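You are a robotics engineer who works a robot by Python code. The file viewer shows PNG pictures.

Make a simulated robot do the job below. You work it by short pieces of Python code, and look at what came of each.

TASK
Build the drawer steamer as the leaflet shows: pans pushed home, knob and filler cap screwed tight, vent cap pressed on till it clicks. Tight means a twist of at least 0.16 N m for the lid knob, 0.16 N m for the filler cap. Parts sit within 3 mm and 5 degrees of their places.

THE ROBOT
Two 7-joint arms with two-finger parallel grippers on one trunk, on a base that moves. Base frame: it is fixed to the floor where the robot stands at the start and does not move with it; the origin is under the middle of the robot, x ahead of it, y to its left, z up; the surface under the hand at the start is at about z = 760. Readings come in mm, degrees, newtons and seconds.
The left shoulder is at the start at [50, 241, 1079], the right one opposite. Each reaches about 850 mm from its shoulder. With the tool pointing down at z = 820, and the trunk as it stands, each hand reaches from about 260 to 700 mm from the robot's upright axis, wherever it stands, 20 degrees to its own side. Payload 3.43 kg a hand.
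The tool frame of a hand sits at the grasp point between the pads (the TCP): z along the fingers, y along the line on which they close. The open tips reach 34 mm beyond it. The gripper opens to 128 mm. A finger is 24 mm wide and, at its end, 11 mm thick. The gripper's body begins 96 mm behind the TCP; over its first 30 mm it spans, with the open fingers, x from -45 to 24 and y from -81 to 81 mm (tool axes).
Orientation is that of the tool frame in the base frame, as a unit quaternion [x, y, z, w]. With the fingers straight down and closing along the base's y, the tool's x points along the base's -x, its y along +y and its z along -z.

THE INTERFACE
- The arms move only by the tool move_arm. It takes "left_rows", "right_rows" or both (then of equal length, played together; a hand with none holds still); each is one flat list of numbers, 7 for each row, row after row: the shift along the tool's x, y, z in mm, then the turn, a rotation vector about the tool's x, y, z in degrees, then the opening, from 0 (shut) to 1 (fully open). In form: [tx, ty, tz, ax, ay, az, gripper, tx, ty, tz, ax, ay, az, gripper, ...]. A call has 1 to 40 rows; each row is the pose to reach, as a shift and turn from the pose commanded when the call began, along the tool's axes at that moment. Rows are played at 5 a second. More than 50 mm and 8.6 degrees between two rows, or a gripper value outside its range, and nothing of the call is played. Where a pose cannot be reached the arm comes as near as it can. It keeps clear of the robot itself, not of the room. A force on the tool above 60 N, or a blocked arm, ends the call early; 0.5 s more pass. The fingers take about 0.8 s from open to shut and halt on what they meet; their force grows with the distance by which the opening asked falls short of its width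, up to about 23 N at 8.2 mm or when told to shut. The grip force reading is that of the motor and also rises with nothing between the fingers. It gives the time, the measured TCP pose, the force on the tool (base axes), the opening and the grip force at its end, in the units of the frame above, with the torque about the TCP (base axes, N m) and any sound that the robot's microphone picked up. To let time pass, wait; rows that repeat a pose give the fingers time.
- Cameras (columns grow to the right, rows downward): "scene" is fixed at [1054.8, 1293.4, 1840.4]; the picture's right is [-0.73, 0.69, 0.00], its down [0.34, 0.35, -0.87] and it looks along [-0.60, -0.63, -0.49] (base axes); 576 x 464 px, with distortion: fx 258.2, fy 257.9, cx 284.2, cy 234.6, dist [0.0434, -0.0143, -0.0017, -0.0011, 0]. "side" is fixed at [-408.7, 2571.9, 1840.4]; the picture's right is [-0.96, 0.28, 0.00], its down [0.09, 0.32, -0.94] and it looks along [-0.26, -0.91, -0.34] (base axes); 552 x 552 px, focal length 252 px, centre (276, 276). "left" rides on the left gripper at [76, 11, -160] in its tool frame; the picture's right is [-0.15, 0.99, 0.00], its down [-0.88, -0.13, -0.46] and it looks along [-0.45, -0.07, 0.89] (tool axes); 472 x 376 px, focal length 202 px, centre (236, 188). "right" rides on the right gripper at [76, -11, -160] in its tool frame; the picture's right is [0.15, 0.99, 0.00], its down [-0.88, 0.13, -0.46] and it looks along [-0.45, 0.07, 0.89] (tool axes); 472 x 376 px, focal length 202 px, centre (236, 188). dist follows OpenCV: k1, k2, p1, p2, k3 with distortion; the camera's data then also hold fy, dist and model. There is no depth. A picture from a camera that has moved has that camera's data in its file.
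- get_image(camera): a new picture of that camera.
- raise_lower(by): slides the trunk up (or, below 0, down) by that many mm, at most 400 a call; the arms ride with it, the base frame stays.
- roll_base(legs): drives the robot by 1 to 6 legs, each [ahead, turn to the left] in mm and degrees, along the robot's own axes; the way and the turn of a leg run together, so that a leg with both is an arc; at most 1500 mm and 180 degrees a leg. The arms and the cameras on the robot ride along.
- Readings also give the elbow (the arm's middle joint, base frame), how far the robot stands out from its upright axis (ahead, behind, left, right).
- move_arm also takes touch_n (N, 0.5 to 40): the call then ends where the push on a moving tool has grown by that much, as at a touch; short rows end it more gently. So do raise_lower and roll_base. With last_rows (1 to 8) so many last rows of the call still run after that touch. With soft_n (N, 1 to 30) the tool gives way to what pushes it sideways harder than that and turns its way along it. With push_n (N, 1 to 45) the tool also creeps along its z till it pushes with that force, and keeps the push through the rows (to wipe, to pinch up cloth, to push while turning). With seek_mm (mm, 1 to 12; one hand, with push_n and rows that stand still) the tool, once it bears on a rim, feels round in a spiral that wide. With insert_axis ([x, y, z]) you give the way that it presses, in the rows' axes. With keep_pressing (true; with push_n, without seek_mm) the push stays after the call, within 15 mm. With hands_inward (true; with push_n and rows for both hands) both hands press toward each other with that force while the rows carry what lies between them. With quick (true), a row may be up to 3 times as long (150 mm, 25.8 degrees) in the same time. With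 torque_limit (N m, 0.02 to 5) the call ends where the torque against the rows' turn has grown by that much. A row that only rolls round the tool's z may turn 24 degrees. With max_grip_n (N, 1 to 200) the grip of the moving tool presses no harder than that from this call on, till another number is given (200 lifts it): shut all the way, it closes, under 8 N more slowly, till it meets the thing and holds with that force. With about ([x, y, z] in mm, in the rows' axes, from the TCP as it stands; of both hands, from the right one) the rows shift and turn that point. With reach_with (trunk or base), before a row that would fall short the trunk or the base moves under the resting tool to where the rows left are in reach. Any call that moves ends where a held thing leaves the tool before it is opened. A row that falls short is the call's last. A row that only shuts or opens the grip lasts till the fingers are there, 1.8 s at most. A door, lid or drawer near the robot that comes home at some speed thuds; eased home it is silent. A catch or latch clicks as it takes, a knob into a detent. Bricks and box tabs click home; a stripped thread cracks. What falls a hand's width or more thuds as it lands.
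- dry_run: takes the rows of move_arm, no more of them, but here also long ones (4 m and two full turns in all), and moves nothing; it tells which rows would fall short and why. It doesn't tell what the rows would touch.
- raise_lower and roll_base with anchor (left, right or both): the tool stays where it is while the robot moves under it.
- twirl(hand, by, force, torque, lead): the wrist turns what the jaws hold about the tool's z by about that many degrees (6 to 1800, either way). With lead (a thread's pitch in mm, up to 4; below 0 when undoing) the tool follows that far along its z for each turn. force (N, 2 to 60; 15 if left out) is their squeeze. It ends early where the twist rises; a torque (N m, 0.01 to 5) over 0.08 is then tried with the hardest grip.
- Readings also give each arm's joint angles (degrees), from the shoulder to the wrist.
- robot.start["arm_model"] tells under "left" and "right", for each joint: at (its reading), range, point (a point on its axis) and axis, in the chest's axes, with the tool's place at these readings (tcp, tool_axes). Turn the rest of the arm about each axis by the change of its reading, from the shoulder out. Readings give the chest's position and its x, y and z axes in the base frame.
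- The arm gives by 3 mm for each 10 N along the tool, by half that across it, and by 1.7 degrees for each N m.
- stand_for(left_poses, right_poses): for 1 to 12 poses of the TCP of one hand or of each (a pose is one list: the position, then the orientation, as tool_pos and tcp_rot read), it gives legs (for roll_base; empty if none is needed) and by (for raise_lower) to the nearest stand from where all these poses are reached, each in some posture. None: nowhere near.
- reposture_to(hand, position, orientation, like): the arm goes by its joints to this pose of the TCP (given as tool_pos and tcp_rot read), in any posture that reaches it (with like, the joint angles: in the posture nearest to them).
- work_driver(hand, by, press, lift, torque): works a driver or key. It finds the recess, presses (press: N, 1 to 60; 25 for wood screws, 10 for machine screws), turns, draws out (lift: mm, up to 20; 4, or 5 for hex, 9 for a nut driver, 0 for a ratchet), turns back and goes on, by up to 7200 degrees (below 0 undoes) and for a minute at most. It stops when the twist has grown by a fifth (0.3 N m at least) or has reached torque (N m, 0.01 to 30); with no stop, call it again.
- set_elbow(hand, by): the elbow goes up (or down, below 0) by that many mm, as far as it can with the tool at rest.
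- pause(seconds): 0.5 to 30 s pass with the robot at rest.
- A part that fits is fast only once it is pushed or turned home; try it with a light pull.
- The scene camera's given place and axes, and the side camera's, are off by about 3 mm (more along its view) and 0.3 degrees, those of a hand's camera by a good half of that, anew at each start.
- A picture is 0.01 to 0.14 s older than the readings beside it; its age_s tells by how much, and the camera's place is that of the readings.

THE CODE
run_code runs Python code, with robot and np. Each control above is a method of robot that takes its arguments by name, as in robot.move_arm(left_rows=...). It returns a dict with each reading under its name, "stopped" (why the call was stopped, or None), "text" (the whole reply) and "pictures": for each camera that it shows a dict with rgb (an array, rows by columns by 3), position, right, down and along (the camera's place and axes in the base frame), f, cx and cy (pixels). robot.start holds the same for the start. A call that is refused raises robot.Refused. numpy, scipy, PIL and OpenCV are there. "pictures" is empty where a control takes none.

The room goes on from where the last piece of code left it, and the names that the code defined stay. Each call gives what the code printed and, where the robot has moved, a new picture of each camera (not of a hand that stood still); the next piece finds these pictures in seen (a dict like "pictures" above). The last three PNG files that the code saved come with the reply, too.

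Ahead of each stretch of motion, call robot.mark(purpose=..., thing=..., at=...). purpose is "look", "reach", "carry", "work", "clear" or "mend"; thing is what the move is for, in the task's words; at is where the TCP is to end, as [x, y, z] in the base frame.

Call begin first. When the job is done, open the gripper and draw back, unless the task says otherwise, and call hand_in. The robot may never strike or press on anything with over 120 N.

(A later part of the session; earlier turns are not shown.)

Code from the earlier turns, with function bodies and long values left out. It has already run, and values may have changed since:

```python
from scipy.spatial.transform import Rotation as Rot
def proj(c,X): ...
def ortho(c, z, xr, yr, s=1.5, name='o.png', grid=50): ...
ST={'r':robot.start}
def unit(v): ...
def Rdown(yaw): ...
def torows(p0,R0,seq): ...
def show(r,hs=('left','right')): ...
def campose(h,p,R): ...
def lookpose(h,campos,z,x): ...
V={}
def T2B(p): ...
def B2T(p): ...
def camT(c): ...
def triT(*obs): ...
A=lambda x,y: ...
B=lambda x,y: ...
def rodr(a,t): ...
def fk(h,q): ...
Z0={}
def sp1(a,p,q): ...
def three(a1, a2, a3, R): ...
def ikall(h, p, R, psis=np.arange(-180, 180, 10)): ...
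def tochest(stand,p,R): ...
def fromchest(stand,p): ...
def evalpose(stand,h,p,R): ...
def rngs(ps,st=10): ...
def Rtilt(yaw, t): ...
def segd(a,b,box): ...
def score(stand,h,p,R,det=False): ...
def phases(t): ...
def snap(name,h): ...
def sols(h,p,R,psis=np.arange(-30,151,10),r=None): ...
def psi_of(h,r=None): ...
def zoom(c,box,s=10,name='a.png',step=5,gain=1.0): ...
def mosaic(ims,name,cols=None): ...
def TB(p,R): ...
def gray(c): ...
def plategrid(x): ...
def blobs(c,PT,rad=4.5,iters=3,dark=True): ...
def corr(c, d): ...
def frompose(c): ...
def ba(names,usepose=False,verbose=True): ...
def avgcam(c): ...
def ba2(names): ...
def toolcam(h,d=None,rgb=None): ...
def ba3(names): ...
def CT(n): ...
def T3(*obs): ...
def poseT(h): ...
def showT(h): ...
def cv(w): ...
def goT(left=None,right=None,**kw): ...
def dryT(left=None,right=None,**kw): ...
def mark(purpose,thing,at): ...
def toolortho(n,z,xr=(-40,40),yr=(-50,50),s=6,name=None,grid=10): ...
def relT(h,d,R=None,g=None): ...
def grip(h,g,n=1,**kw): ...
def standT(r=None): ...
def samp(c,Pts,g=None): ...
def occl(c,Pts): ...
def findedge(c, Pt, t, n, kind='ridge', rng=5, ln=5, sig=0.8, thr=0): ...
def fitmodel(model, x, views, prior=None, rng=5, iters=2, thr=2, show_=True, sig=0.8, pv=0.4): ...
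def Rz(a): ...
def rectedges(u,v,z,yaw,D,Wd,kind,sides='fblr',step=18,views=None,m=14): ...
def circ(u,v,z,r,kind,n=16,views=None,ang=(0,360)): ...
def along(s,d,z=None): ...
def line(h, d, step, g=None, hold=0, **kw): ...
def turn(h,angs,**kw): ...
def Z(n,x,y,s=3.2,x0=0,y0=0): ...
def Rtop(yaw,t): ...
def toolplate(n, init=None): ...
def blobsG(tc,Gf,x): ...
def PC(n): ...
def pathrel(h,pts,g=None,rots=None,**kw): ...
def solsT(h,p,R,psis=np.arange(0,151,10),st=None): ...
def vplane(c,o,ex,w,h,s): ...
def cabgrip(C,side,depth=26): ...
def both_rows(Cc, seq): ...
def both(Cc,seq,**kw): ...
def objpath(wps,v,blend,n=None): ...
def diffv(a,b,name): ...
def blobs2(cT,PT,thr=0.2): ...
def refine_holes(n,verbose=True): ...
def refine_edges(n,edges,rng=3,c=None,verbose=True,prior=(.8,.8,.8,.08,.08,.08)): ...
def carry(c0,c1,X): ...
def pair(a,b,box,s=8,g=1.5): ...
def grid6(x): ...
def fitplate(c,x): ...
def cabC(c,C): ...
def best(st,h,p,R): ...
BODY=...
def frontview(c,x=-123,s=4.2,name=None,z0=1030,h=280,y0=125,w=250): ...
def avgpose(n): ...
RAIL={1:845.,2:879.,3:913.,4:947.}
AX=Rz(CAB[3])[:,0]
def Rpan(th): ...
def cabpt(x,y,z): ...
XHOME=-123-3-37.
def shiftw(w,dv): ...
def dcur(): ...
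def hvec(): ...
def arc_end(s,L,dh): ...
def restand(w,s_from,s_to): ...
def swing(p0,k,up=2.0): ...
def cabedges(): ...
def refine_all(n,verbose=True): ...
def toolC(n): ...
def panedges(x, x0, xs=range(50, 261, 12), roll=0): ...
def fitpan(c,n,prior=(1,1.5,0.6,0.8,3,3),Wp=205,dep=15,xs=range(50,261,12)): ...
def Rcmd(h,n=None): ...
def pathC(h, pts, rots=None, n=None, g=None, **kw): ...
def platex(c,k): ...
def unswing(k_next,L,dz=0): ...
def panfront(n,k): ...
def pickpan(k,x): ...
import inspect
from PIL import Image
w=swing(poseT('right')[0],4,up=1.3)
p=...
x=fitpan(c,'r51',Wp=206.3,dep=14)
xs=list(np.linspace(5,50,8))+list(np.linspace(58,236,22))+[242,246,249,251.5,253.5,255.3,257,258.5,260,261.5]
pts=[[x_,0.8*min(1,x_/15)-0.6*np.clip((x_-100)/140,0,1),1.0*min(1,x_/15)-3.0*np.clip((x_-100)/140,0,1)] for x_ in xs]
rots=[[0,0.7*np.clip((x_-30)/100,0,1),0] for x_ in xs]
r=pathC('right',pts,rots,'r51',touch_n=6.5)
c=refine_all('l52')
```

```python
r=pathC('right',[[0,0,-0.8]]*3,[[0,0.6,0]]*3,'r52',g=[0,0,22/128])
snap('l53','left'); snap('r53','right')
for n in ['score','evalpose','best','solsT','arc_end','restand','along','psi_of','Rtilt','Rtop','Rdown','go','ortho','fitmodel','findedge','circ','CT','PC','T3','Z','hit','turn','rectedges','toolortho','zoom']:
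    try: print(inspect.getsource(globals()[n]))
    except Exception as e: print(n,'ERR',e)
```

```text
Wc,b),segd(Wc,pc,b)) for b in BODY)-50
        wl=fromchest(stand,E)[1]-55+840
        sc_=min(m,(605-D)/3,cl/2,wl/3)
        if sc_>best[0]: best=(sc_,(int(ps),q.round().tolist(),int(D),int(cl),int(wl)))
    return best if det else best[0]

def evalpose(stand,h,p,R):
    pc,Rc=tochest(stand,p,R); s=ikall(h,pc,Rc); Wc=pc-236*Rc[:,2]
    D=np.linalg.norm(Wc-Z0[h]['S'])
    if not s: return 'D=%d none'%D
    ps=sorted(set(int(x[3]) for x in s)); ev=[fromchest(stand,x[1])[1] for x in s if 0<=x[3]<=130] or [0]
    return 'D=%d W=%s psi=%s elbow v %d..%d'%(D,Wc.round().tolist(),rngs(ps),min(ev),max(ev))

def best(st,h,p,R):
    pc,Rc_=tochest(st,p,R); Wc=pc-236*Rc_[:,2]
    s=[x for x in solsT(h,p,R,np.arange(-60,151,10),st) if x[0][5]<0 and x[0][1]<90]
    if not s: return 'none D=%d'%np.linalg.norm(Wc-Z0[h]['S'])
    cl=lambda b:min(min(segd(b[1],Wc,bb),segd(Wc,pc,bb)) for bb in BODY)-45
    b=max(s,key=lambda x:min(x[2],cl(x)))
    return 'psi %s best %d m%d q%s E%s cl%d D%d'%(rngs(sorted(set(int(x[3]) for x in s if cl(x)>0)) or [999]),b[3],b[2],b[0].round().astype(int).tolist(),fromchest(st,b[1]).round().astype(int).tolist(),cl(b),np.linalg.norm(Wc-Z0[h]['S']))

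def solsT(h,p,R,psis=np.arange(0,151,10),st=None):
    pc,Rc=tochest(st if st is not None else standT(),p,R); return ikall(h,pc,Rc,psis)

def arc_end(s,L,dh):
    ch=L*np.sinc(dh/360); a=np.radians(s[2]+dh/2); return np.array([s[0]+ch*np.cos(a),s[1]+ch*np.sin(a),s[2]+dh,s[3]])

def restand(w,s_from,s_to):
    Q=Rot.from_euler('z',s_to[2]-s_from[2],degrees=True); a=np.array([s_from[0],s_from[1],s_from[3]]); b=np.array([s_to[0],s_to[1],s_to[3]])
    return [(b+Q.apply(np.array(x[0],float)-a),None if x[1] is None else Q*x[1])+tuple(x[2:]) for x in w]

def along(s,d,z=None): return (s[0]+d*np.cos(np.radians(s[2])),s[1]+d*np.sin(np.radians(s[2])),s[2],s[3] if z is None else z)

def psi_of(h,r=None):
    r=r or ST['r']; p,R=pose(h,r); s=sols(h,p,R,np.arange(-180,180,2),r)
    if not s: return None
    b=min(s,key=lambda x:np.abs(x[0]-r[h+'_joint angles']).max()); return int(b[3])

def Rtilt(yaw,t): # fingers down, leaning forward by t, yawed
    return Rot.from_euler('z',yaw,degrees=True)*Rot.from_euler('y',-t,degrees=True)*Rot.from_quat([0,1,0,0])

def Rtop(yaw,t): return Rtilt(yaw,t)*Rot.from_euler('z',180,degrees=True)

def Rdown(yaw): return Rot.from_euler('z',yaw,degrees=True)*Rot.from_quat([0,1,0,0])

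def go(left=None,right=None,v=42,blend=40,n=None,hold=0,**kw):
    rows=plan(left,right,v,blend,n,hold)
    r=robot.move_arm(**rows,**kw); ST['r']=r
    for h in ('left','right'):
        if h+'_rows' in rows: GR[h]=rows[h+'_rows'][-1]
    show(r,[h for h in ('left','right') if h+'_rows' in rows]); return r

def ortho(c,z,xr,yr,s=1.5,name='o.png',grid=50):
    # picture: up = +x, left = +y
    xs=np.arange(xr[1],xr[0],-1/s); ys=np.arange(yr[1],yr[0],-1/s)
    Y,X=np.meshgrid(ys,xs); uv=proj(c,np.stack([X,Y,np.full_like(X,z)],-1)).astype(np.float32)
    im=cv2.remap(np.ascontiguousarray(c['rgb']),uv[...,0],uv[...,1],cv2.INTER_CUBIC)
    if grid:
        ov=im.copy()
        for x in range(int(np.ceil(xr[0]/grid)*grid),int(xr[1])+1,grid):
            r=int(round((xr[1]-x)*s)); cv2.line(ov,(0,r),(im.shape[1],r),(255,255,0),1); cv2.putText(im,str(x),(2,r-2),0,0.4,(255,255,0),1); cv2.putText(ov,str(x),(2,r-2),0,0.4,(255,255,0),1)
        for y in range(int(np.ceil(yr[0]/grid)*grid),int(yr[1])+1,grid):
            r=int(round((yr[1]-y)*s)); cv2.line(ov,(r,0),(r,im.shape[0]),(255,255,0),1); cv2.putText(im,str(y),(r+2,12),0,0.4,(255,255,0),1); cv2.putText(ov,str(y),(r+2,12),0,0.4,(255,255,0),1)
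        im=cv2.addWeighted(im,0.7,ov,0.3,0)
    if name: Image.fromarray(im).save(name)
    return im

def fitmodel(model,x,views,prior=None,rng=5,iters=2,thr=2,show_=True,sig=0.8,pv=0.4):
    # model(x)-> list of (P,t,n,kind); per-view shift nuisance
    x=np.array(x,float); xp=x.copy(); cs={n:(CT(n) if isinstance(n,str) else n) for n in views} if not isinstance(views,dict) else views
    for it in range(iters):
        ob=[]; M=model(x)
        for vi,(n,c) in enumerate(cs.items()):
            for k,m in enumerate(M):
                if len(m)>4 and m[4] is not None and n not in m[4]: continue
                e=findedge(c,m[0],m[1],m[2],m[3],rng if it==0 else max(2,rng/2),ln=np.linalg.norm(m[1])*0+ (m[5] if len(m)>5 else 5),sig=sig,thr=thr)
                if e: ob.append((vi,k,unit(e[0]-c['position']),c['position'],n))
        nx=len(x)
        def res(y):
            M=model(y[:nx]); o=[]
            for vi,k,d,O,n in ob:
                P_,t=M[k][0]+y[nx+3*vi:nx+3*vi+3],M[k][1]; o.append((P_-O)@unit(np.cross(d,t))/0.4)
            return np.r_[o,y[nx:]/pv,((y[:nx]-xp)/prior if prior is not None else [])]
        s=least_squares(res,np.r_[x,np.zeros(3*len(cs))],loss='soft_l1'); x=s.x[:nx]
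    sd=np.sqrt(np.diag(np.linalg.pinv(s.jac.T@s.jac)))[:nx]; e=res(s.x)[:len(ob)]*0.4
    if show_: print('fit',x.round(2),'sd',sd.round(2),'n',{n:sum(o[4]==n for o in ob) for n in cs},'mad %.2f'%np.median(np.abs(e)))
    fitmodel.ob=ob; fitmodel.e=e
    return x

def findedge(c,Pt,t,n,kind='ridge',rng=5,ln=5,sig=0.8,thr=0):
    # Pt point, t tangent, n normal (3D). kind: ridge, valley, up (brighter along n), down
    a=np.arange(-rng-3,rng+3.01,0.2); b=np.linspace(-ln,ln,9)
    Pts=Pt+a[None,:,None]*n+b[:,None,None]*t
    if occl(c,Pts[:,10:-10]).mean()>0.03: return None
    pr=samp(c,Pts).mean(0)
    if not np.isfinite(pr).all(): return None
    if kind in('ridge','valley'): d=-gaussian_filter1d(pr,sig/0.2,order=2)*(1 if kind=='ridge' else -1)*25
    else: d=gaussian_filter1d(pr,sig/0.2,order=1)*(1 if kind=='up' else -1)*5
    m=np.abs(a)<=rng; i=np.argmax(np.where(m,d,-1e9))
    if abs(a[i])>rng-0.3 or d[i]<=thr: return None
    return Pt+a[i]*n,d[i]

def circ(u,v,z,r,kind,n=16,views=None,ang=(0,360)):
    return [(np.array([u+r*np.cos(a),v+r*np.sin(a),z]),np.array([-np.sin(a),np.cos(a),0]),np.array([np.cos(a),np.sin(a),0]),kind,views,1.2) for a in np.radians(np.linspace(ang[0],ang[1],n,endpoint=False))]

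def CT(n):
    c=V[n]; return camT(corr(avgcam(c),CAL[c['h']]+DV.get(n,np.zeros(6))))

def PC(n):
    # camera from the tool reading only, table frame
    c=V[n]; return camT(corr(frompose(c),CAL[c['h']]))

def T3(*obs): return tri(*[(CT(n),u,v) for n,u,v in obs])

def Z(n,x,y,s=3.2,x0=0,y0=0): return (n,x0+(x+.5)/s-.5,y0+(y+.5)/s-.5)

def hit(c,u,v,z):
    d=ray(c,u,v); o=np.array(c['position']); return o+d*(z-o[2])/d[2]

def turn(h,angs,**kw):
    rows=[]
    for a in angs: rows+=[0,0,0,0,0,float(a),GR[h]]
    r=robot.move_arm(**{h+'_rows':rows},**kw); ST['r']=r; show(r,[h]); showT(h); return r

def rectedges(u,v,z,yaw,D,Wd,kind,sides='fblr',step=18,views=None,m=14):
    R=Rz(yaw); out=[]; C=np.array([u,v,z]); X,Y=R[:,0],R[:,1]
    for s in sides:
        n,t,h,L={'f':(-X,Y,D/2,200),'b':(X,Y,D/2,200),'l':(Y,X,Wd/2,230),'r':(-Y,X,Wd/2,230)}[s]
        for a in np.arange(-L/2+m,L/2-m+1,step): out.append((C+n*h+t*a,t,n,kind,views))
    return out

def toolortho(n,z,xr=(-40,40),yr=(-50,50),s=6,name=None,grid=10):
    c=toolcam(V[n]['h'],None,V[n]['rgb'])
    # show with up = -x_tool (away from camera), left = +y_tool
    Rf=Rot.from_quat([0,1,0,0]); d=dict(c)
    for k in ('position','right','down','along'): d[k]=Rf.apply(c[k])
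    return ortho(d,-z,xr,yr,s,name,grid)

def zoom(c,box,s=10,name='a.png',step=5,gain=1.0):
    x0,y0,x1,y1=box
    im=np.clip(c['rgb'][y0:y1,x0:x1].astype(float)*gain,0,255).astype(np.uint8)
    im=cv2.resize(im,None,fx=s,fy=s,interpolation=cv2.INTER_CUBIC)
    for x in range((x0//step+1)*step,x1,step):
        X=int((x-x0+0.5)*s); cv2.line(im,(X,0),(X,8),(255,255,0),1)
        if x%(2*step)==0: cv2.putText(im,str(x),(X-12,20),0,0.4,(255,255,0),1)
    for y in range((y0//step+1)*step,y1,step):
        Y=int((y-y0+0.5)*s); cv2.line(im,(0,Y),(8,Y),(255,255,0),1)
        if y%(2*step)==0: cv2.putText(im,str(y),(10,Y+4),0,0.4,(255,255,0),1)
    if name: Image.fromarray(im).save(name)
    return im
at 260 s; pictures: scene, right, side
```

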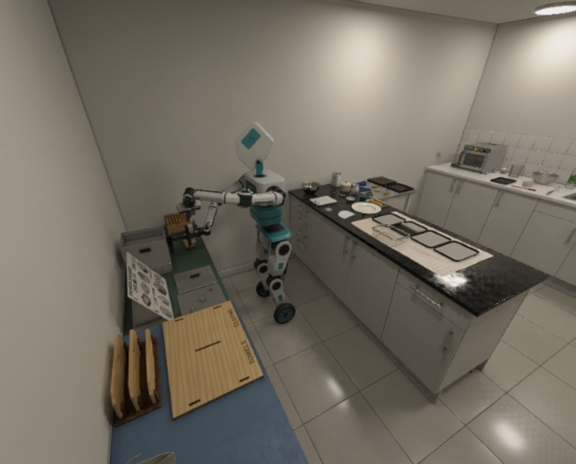

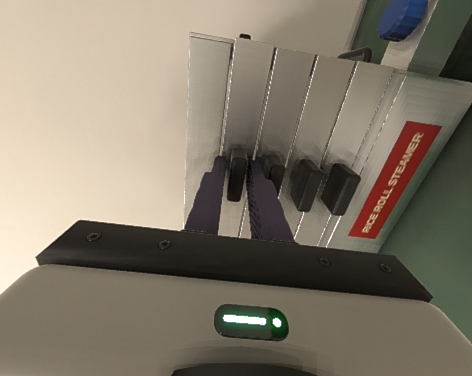

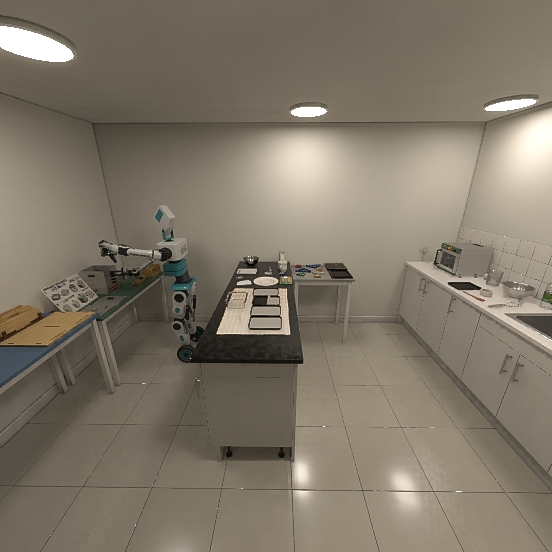

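```python
print(poseT('right')[0],ST['r']['right_gripper_width'],ST['r']['right_wrist_force'],standT())
print(BODY, Z0['left']['S'],Z0['right']['S'])
for n in V:
    c=V[n]
    try:
        cc=CT(n); print(n,np.round(cc['position']),np.round(cc['along'],2),end=' | ')
    except Exception as e: print(n,'-',end=' | ')
mos=np.vstack([np.hstack([V[a]['rgb'] for a in ('l0','l1')]),np.hstack([V[a]['rgb'] for a in ('r1','l6')])])
Image.fromarray(mos).resize((1416,1128),Image.BICUBIC).save('a.png')
```

```text
[ 620.74731633 -198.19200101  963.3       ] 21.7 [0.4, -0.6, 0.1] [-100.19580399 -147.66411502    0.03684267 1230.        ]
[([-130, -150, -235], [130, 150, -80]), ([-130, -165, -80], [130, 165, 110]), ([-130, -130, 150], [220, 130, 480]), ([-200, -210, -520], [85, 210, -280])] [ 50.  241.1   0. ] [  50.  -241.1    0. ]
leaf1 - | leaf2 - | l1 [ 260.  227. 1198.] [ 0.42  0.19 -0.89] | r1 [ 352.  -68. 1221.] [ 0.34  0.3  -0.89] | l0 [ 285.   88. 1334.] [ 0.46  0.05 -0.89] | r0 [ 335. -383. 1208.] [ 0.42  0.18 -0.89] | r2 [ 392. -417. 1067.] [ 0.65  0.07 -0.75] | r3 [ 419. -420. 1008.] [ 0.46  0.06 -0.89] | r4 [ 419. -421.  983.] [ 0.46  0.06 -0.89] | r5 [ 356.  -70. 1191.] [ 0.34  0.3  -0.89] | l6 [ 580. -209. 1198.] [ 0.45 -0.09 -0.89] | r6 [ 481. -506. 1190.] [ 0.46  0.05 -0.89] | l7 [ 524. -114.  995.] [-0.05 -0.46 -0.89] | r7 [ 774. -363. 1052.] [-0.45  0.05 -0.89] | l8 [ 524. -114.  995.] [-0.05 -0.46 -0.89] | r8 [ 774. -364. 1053.] [-0.45  0.05 -0.89] | r9 [ 774. -363. 1021.] [-0.45  0.05 -0.89] | r10 [ 648. -294. 1018.] [ 0.29 -0.36 -0.89] | r11 [ 654. -420. 1014.] [ 0.26  0.38 -0.89] | l12 [ 522. -111.  954.] [-0.07 -0.45 -0.89] | r12 [ 757. -630. 1221.] [ 0.02 -0.06 -1.  ] | l13 [ 522. -111.  954.] [-0.07 -0.45 -0.89] | l14 [ 792. -128. 1036.] [-0.08 -0.46 -0.89] |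 r14 [ 757. -630. 1221.] [ 0.02 -0.06 -1.  ] | l15 [ 794. -127. 1002.] [-0.08 -0.46 -0.89] | r15 [ 757. -630. 1221.] [ 0.02 -0.06 -1.  ] | l16 [ 793. -126. 1001.] [-0.08 -0.46 -0.89] | l17 [ 709. -511. 1171.] [ 0.25  0.09 -0.96] | r17 [ 657. -733. 1101.] [ 0.84  0.16 -0.51] | l18 [ 718. -511. 1126.] [ 0.25  0.1  -0.96] | r18 [ 662. -735. 1054.] [ 0.84  0.17 -0.51] | l19 [ 718. -511. 1126.] [ 0.25  0.1  -0.96] | r19 [ 662. -734. 1055.] [ 0.84  0.17 -0.52] | l20 [ 711. -511. 1224.] [ 0.24  0.1  -0.96] | r20 [ 656. -734. 1151.] [ 0.84  0.17 -0.52] | l21 [ 729. -104. 1208.] [ 0.27  0.06 -0.96] | r21 [ 640. -317. 1138.] [ 0.85  0.03 -0.52] | l22 [ 727. -105. 1195.] [ 0.27  0.06 -0.96] | r22 [ 640. -316. 1124.] [ 0.86  0.03 -0.51] | l23 [ 728. -105. 1190.] [ 0.26  0.06 -0.96] | r23 [ 639. -317. 1120.] [ 0.86  0.04 -0.51] | l24 [ 729. -105. 1189.] [ 0.26  0.06 -0.96] | r24 [ 640. -317. 1119.] [ 0.86  0.04 -0.51] | l25 [ 728. -106. 1258.] [ 0.26  0.06 -0.96] | r25 [ 640. -316. 1188.] [ 0.86  0.04 -0.51] | l26 [ 622.  -64. 1260.] [ 0.26  0.06 -0.96] | r26 [ 532. -275. 1188.] [ 0.86  0.04 -0.51] | l27 [ 689.   28. 1191.] [-0.07 -0.88 -0.46] | r27 [ 468. -787. 1281.] [-0.06  0.46 -0.89] | r28 [ 457. -789. 1205.] [-0.05  0.45 -0.89] | r29 [ 456. -789. 1203.] [-0.05  0.45 -0.89] | r30 [ 455. -789. 1312.] [-0.05  0.45 -0.89] | l31 [ 488.   80. 1188.] [ 0.06 -0.88 -0.47] | r31 [ 201. -262.  872.] [ 0.91  0.42 -0.05] | l32 [ 488.   80. 1188.] [ 0.06 -0.88 -0.47] | r32 [ 262. -261.  871.] [ 0.9   0.43 -0.04] | l33 [ 488.   80. 1188.] [ 0.06 -0.88 -0.47] | r33 [ 437. -269.  867.] [ 0.9   0.43 -0.05] | l34 [ 488.   81. 1188.] [ 0.06 -0.88 -0.47] | r34 [ 458. -269.  871.] [ 0.9   0.43 -0.06] | l35 [ 489.   81. 1188.] [ 0.06 -0.88 -0.47] | r36 [ 503. -791. 1255.] [-0.05  0.45 -0.89] | r37 [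 506. -791. 1203.] [-0.05  0.46 -0.89] | l40 [ 490.   80. 1228.] [ 0.06 -0.88 -0.47] | r40 [ 199. -262.  908.] [ 0.9   0.43 -0.05] | l41 [ 491.   81. 1228.] [ 0.06 -0.88 -0.47] | r41 [ 260. -264.  906.] [ 0.9   0.43 -0.05] | l42 [ 490.   81. 1228.] [ 0.06 -0.88 -0.47] | r42 [ 432. -270.  902.] [ 0.9   0.43 -0.05] | l43 [ 489.   81. 1229.] [ 0.06 -0.88 -0.47] | r43 [ 458. -269.  902.] [ 0.9   0.42 -0.05] | r44 [ 552. -793. 1257.] [-0.05  0.46 -0.89] | l44 [ 661.   80. 1227.] [ 0.06 -0.88 -0.47] | r45 [ 556. -794. 1204.] [-0.05  0.46 -0.89] | l46 [ 492.   80. 1228.] [ 0.06 -0.88 -0.47] | r46 [ 203. -262.  941.] [ 0.9   0.43 -0.06] | l47 [ 492.   80. 1228.] [ 0.06 -0.88 -0.47] | r47 [ 459. -268.  940.] [ 0.9   0.43 -0.06] | l48 [ 492.   80. 1228.] [ 0.06 -0.88 -0.47] | r48 [ 458. -270.  939.] [ 0.9   0.43 -0.06] | r49 [ 603. -792. 1257.] [-0.05  0.46 -0.89] | l49 [ 713.   79. 1228.] [ 0.06 -0.88 -0.47] | r50 [ 606. -795. 1203.] [-0.05  0.46 -0.89] | l51 [ 496.   82. 1228.] [ 0.06 -0.88 -0.47] | r51 [ 201. -262.  974.] [ 0.9   0.43 -0.06] | l52 [ 495.   82. 1228.] [ 0.06 -0.88 -0.47] | r52 [ 458. -269.  971.] [ 0.9   0.43 -0.05] | l53 [ 495.   82. 1228.] [ 0.06 -0.88 -0.47] | r53 [ 459. -270.  974.] [ 0.9   0.43 -0.07] |
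at 260 s; pictures: a.png
```

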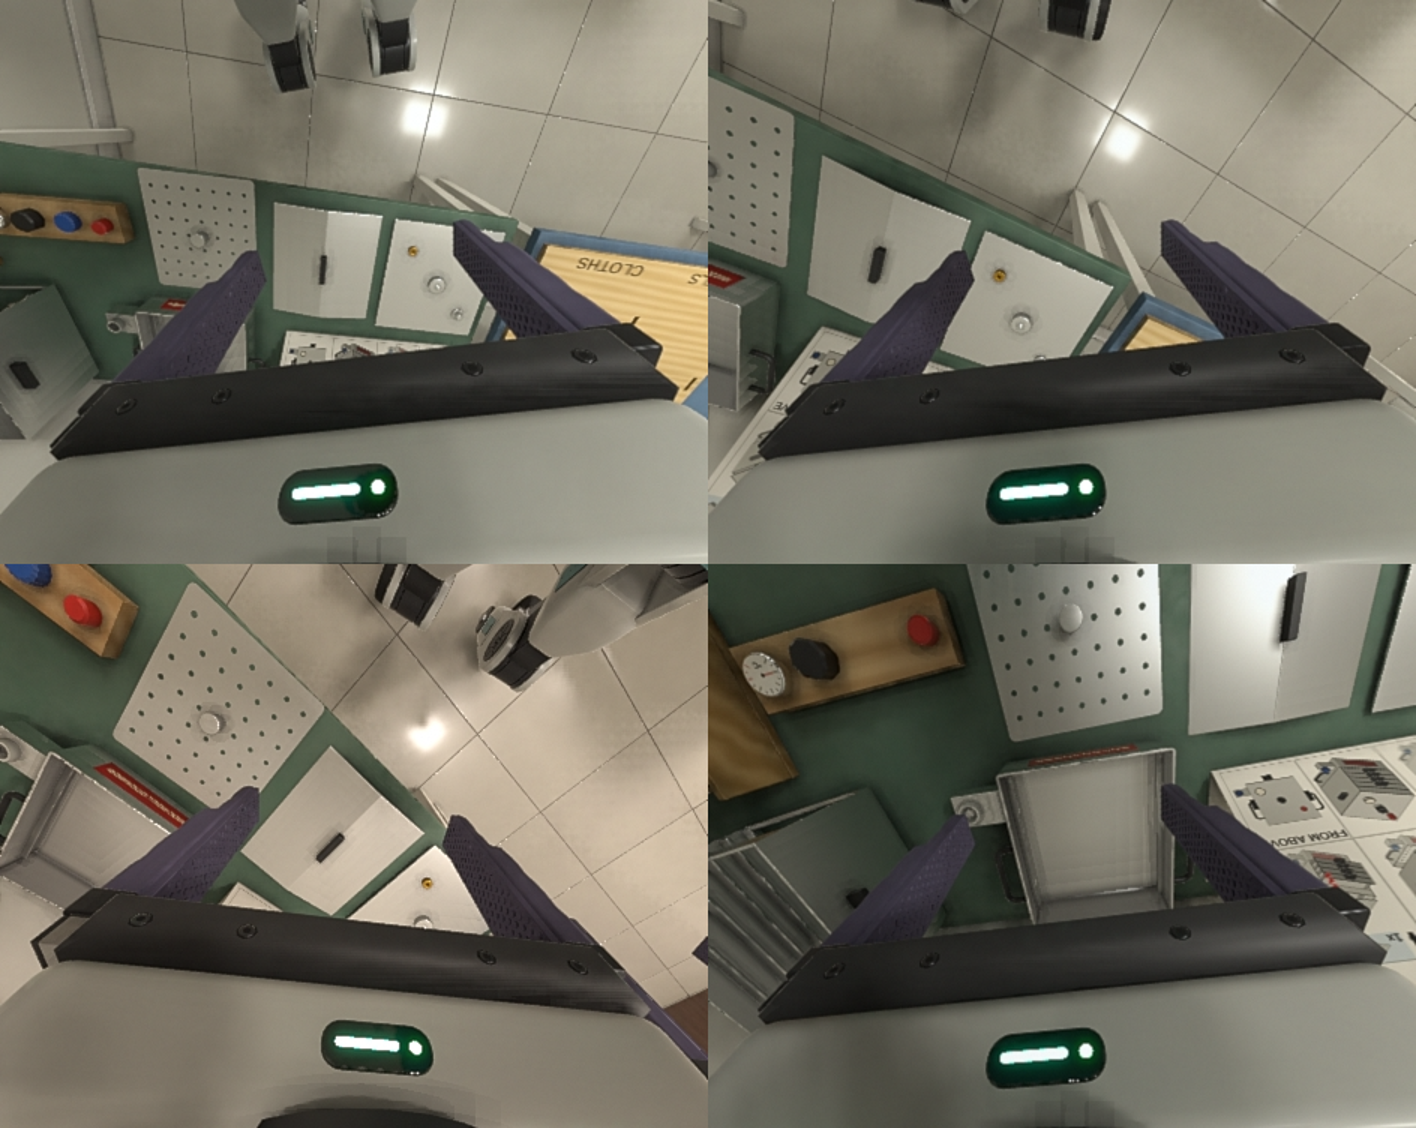

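```python
for i,n in enumerate(('leaf1','leaf2')):
    c=V[n]; print(n,type(c), (c.keys() if isinstance(c,dict) else c.shape))
import os
print([f for f in os.listdir('.') if f.endswith('.png')])
Image.fromarray(V['leaf1']['rgb']).resize((1416,1128),Image.LANCZOS).save('a.png')
Image.fromarray(V['leaf2']['rgb']).resize((1416,1128),Image.LANCZOS).save('b.png')
```

```text
leaf1 <class 'dict'> dict_keys(['position', 'right', 'down', 'along', 'f', 'cx', 'cy', 'age_s', 'rgb'])
leaf2 <class 'dict'> dict_keys(['position', 'right', 'down', 'along', 'f', 'cx', 'cy', 'age_s', 'rgb'])
['a.png', 'c.png', 'd.png', 'e.png', 'b.png']
at 260 s; pictures: a.png, b.png
```

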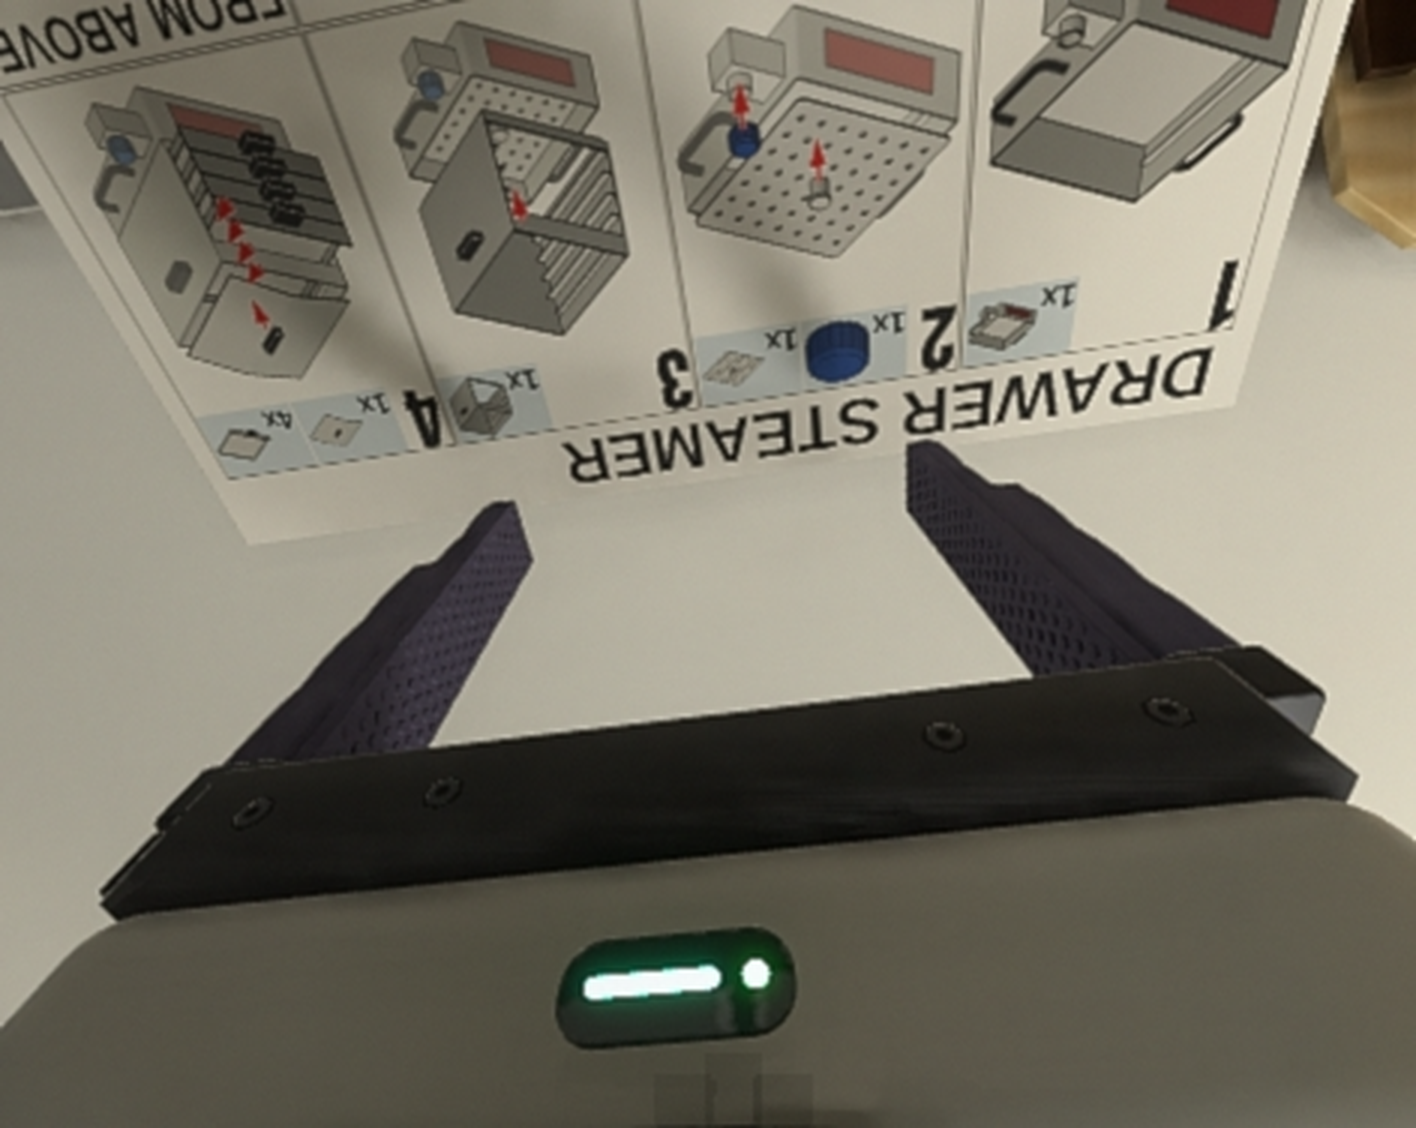

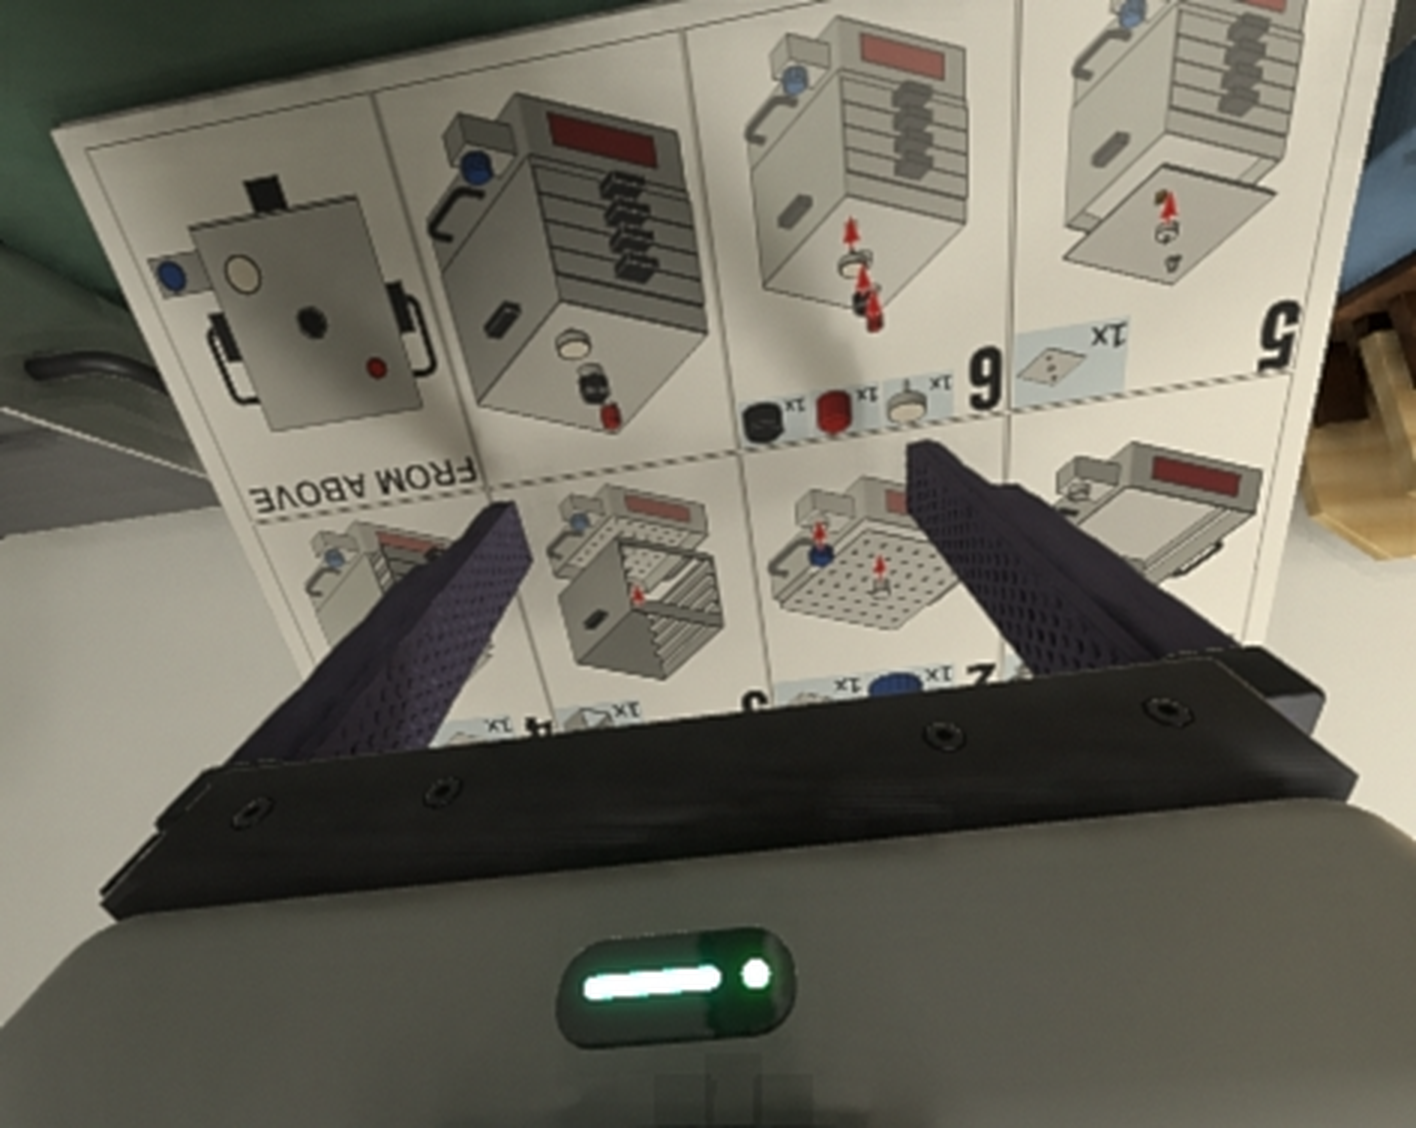

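```python
import itertools,time
cc_=cabpt(0,0,0)[:2]; red_=cabpt(66,63,0)[:2]; th_=cabpt(-66,-63,0)[:2]
def P3(a,z): return np.array([a[0],a[1],z],float)
JOBS={'roofpick':('left',[P3((550,54),808)],[0]),'lidpick':('left',[P3((558,293),805)],[0]),'topL':('left',[P3(cc_,1095),P3(cc_,1030)],[0]),
'redpickL':('left',[P3((494,-350),835)],[-60]),'redL':('left',[P3(red_,1100)],[0]),'redR':('right',[P3(red_,1100)],[0]),'redpickR':('right',[P3((494,-350),835)],[0]),
'thpick':('right',[P3((500,-539),835)],[0]),'thR':('right',[P3(th_,1130)],[0]),'knobR':('right',[P3(cc_,1100)],[0])}
def sc(st,j):
    h,ps,ys=JOBS[j]; return min(score(st,h,p,Rdown(ys[0])) for p in ps)
t0=time.time()
for hd in (-15,-10,-5,0,5):
    u0=355-85*np.cos(np.radians(hd))-200*abs(np.sin(np.radians(hd)))
    for v0 in (-240,-200,-160,-120,-80):
        st=(u0,v0,hd,1230)
        print(hd,int(u0),v0,{j:int(sc(st,j)) for j in JOBS})
print(time.time()-t0)
```

```text
-15 221 -240 {'roofpick': 14, 'lidpick': 41, 'topL': 28, 'redpickL': 29, 'redL': 21, 'redR': -50, 'redpickR': 27, 'thpick': 15, 'thR': 10, 'knobR': -50}
-15 221 -200 {'roofpick': 12, 'lidpick': 38, 'topL': 27, 'redpickL': 23, 'redL': 17, 'redR': -50, 'redpickR': 24, 'thpick': 22, 'thR': 16, 'knobR': -50}
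-15 221 -160 {'roofpick': 12, 'lidpick': 32, 'topL': 24, 'redpickL': 16, 'redL': 13, 'redR': -50, 'redpickR': 22, 'thpick': 28, 'thR': 20, 'knobR': -50}
-15 221 -120 {'roofpick': 13, 'lidpick': 26, 'topL': 18, 'redpickL': 9, 'redL': 8, 'redR': -50, 'redpickR': 21, 'thpick': 32, 'thR': 23, 'knobR': 0}
-15 221 -80 {'roofpick': 15, 'lidpick': 22, 'topL': 10, 'redpickL': 1, 'redL': 2, 'redR': -50, 'redpickR': 21, 'thpick': 37, 'thR': 25, 'knobR': 3}
-10 236 -240 {'roofpick': 14, 'lidpick': 44, 'topL': 28, 'redpickL': 24, 'redL': 19, 'redR': -50, 'redpickR': 20, 'thpick': 15, 'thR': 20, 'knobR': -50}
-10 236 -200 {'roofpick': 13, 'lidpick': 37, 'topL': 28, 'redpickL': 18, 'redL': 15, 'redR': -50, 'redpickR': 17, 'thpick': 18, 'thR': 25, 'knobR': 2}
-10 236 -160 {'roofpick': 13, 'lidpick': 31, 'topL': 22, 'redpickL': 11, 'redL': 10, 'redR': -50, 'redpickR': 15, 'thpick': 21, 'thR': 30, 'knobR': 7}
-10 236 -120 {'roofpick': 14, 'lidpick': 26, 'topL': 15, 'redpickL': 3, 'redL': 5, 'redR': -50, 'redpickR': 14, 'thpick': 25, 'thR': 30, 'knobR': 11}
-10 236 -80 {'roofpick': 16, 'lidpick': 22, 'topL': 7, 'redpickL': -50, 'redL': 0, 'redR': -50, 'redpickR': 14, 'thpick': 30, 'thR': 31, 'knobR': 14}
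-5 252 -240 {'roofpick': 14, 'lidpick': 44, 'topL': 31, 'redpickL': 19, 'redL': 17, 'redR': -50, 'redpickR': 14, 'thpick': 10, 'thR': 28, 'knobR': 7}
-5 252 -200 {'roofpick': 13, 'lidpick': 37, 'topL': 26, 'redpickL': 13, 'redL': 13, 'redR': -50, 'redpickR': 11, 'thpick': 12, 'thR': 31, 'knobR': 13}
-5 252 -160 {'roofpick': 13, 'lidpick': 31, 'topL': 20, 'redpickL': 5, 'redL': 8, 'redR': -50, 'redpickR': 9, 'thpick': 15, 'thR': 32, 'knobR': 18}
-5 252 -120 {'roofpick': 15, 'lidpick': 26, 'topL': 12, 'redpickL': -50, 'redL': 3, 'redR': -50, 'redpickR': 7, 'thpick': 19, 'thR': 31, 'knobR': 23}
-5 252 -80 {'roofpick': 17, 'lidpick': 21, 'topL': 5, 'redpickL': -50, 'redL': -50, 'redR': 0, 'redpickR': 8, 'thpick': 25, 'thR': 28, 'knobR': 26}
0 270 -240 {'roofpick': 15, 'lidpick': 43, 'topL': 30, 'redpickL': 15, 'redL': 15, 'redR': -50, 'redpickR': 8, 'thpick': 4, 'thR': 32, 'knobR': 18}
0 270 -200 {'roofpick': 14, 'lidpick': 36, 'topL': 24, 'redpickL': 8, 'redL': 11, 'redR': -50, 'redpickR': 5, 'thpick': 6, 'thR': 33, 'knobR': 25}
0 270 -160 {'roofpick': 14, 'lidpick': 31, 'topL': 18, 'redpickL': 1, 'redL': 7, 'redR': 2, 'redpickR': 2, 'thpick': 10, 'thR': 31, 'knobR': 30}
0 270 -120 {'roofpick': 15, 'lidpick': 26, 'topL': 10, 'redpickL': -50, 'redL': 1, 'redR': 7, 'redpickR': 1, 'thpick': 15, 'thR': 27, 'knobR': 31}
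0 270 -80 {'roofpick': 18, 'lidpick': 22, 'topL': 1, 'redpickL': -50, 'redL': -50, 'redR': 12, 'redpickR': 2, 'thpick': 20, 'thR': 27, 'knobR': 28}
5 252 -240 {'roofpick': 21, 'lidpick': 49, 'topL': 18, 'redpickL': 12, 'redL': 3, 'redR': -50, 'redpickR': 7, 'thpick': 3, 'thR': 32, 'knobR': 20}
5 252 -200 {'roofpick': 21, 'lidpick': 42, 'topL': 12, 'redpickL': 4, 'redL': 0, 'redR': -50, 'redpickR': 4, 'thpick': 6, 'thR': 31, 'knobR': 27}
5 252 -160 {'roofpick': 21, 'lidpick': 36, 'topL': 6, 'redpickL': -50, 'redL': -50, 'redR': 4, 'redpickR': 2, 'thpick': 10, 'thR': 27, 'knobR': 31}
5 252 -120 {'roofpick': 22, 'lidpick': 32, 'topL': -50, 'redpickL': -50, 'redL': -50, 'redR': 9, 'redpickR': 1, 'thpick': 15, 'thR': 27, 'knobR': 28}
5 252 -80 {'roofpick': 25, 'lidpick': 28, 'topL': -50, 'redpickL': -50, 'redL': -50, 'redR': 14, 'redpickR': 1, 'thpick': 20, 'thR': 28, 'knobR': 28}
8.837863445281982
at 260 s; pictures: none, as the robot has not moved
```

```python
s0=standT(); LEG=[341,-8]; S2=arc_end(s0,*LEG); print(S2)
for nm,h,p,R in [('roofhover','left',(562,54,880),Rdown(0)),('roofpick','left',(550,54,808),Rdown(0)),('lift','left',(610,60,930),Rdown(0)),('lift2','left',(640,55,1050),Rdown(0)),('top','left',P3(cc_,1090),Rdown(-2)),('top2','left',P3(cc_,1030),Rdown(-2)),
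 ('lidhover','left',(565,293,890),Rdown(0)),('lidpick','left',(558,293,805),Rdown(0)),('lidlift','left',(585,260,1000),Rdown(0)),
 ('redpick','left',(494,-350,835),Rdown(-70)),('redpick','left',(494,-350,835),Rdown(0)),('red','left',P3(red_,1100),Rdown(-30)),
 ('obs','right',(545,-430,1090),Rtilt(40,42)),('thpick','right',(500,-539,835),Rdown(0)),('thhover','right',(505,-539,900),Rdown(0)),('th','right',P3(th_,1130),Rdown(0)),('knobpick','right',(498,-475,835),Rdown(0)),('knob','right',P3(cc_,1100),Rdown(30))]:
    print(nm,best(S2,h,np.array(p,float),R))
print(ST['r']['left_joint angles'],ST['r']['right_joint angles'])
ims=[ortho(CT(n),770,(400,700),(-80,190),s=1.7,name=None) for n in ('l1','r1','r5','l6')]
Image.fromarray(np.vstack([np.hstack(ims[:2]),np.hstack(ims[2:])])).save('a.png')
```

```text
[ 239.7124934  -171.21318987   -7.96315733 1230.        ]
roofhover psi [(50, 110)] best 60 m7 q[8, 54, -25, 136, 54, -106, 60] E[400, 297, 1044] cl146 D265
roofpick psi [(20, 120)] best 60 m13 q[-2, 51, -28, 130, 42, -96, 55] E[366, 291, 1027] cl141 D293
lift psi [(60, 110)] best 80 m14 q[49, 68, -58, 130, 74, -94, 65] E[467, 324, 1150] cl188 D294
lift2 psi [(70, 110)] best 90 m20 q[103, 67, -93, 124, 99, -94, 65] E[495, 317, 1260] cl183 D322
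top psi [(60, 150)] best 120 m30 q[114, 7, -114, 65, 121, -83, 56] E[608, 42, 1351] cl132 D537
top2 psi [(50, 150)] best 110 m32 q[104, 10, -107, 67, 109, -82, 60] E[625, 52, 1300] cl165 D529
lidhover psi [(-60, -50), (50, 90), (150, 150)] best 70 m17 q[-39, 56, 40, 117, 65, -98, 11] E[269, 335, 1094] cl283 D351
lidpick psi [(-60, -20), (20, 100), (140, 140)] best 70 m26 q[-35, 49, 28, 110, 55, -88, 7] E[259, 313, 1061] cl248 D380
lidlift psi [(70, 80)] best 70 m6 q[-37, 69, 50, 122, 81, -108, 24] E[316, 359, 1145] cl289 D329
redpick psi [(20, 110)] best 60 m11 q[55, -12, -90, 86, 55, -95, 34] E[553, -56, 1057] cl101 D472
redpick psi [(20, 110)] best 60 m11 q[55, -12, -90, 86, 55, -95, 104] E[553, -56, 1057] cl101 D472
red psi [(60, 150)] best 120 m26 q[112, 8, -117, 48, 122, -88, 12] E[614, 46, 1336] cl142 D573
obs none D=206
thpick psi [(40, 110)] best 70 m18 q[-1, 60, -19, 125, 54, -93, 31] E[235, -681, 1068] cl204 D315
thhover psi [(60, 110)] best 70 m13 q[6, 64, -16, 130, 65, -100, 35] E[252, -696, 1093] cl198 D292
th psi [(70, 150)] best 120 m30 q[121, 10, -110, 78, 123, -84, 52] E[515, -491, 1384] cl117 D500
knobpick psi [(40, 120)] best 60 m14 q[6, 51, -29, 130, 48, -100, 40] E[261, -656, 1032] cl155 D295
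knob psi [(50, 150)] best 100 m16 q[104, -7, -93, 47, 103, -96, 16] E[558, -403, 1301] cl114 D576
[106.0, 25.9, -99.9, 59.8, 130.7, -72.0, -51.8] [65.0, 7.6, -102.4, 60.1, -28.9, -63.4, 28.4]
at 260 s; pictures: a.png
```

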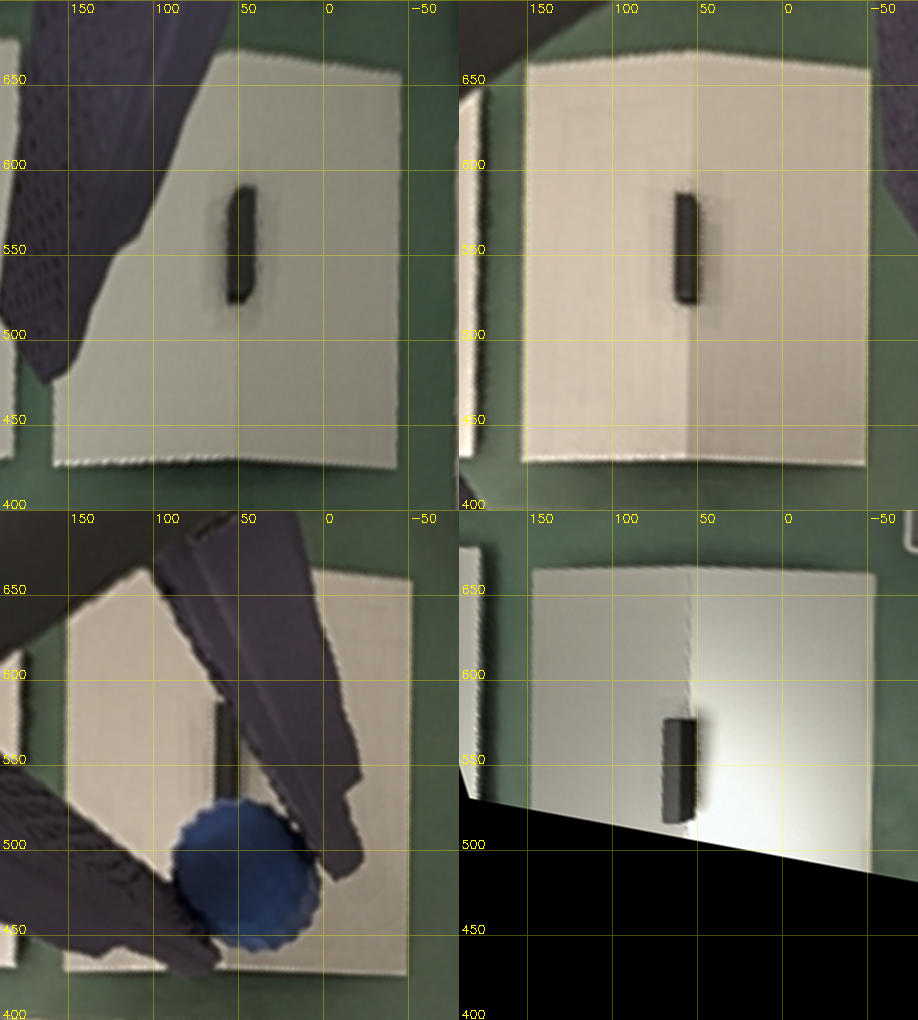

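```python
def roofedges(x,views=None):
    u,v,yaw,D,W,ze,zr=x[:7]; R=Rz(yaw); X,Y=R[:,0],R[:,1]; C=np.array([u,v,0.]); up_=np.array([0,0,1.]); E=[]
    for s in (1,-1):
        for a in range(-100,101,20): E.append((C+s*Y*W/2+X*a+up_*ze,X,s*Y,'down',views))
        for b in (-90,-70,-50,-30,-12,12,30,50,70,90):
            t=unit(Y*np.sign(b)*W/2+up_*(ze-zr)); E.append((C+s*X*D/2+Y*b+up_*(zr+(ze-zr)*abs(b)/(W/2)),t,s*X,'down',views))
    return E
RF=fitmodel(roofedges,[546,51,-0.4,236,206,762,776],['l1','r1','l6','l0'],rng=5,thr=3,prior=np.array([10,10,3,5,5,2,8]))
for n in ('l6','r1','l1'):
    c=CT(n); q=proj(c,np.array([[548,52,785.]]))[0]; x0,y0=int(q[0])-25,max(0,int(q[1])-30)
    zoom(V[n],(x0,y0,x0+50,y0+60),10,name={'l6':'a.png','r1':'b.png','l1':'c.png'}[n],gain=1.6)
p,R=poseT('right')
wR=[(p-AX*62,None,None)]+restand([([600,-450,1080],Rtilt(55,42),60/128)],S2,s0)
wR.insert(1,([450,-270,1000],Rot.from_rotvec(0.45*(wR[1][1]*R.inv()).as_rotvec())*R,30/128))
wL=restand([([568,52,872],Rdown(0),30/128)],S2,s0)
print([np.round(a[0]) for a in wR],[np.round(a[0]) for a in wL])
print(best(S2,'right',np.array([600,-450,1080.]),Rtilt(55,42)))
print(dryT(left=wL,right=wR)['text'])
```

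```text
fit [547.42  53.27  -0.65 237.52 206.43 761.26 775.34] sd [0.32 0.27 0.04 0.32 0.3  0.67 0.74] n {'l1': 28, 'r1': 39, 'l6': 24, 'l0': 42} mad 0.12
[array([ 559., -196.,  963.]), array([ 450, -270, 1000]), array([ 295., -374., 1080.])] [array([194., 119., 872.])]
psi [(30, 90)] best 40 m15 q[20, 47, 7, 128, 89, -98, -19] E[313, -657, 1041] cl219 D302
every row is in reach
every row is in reach
at 260 s; pictures: scene, side, a.png, b.png, c.png
```

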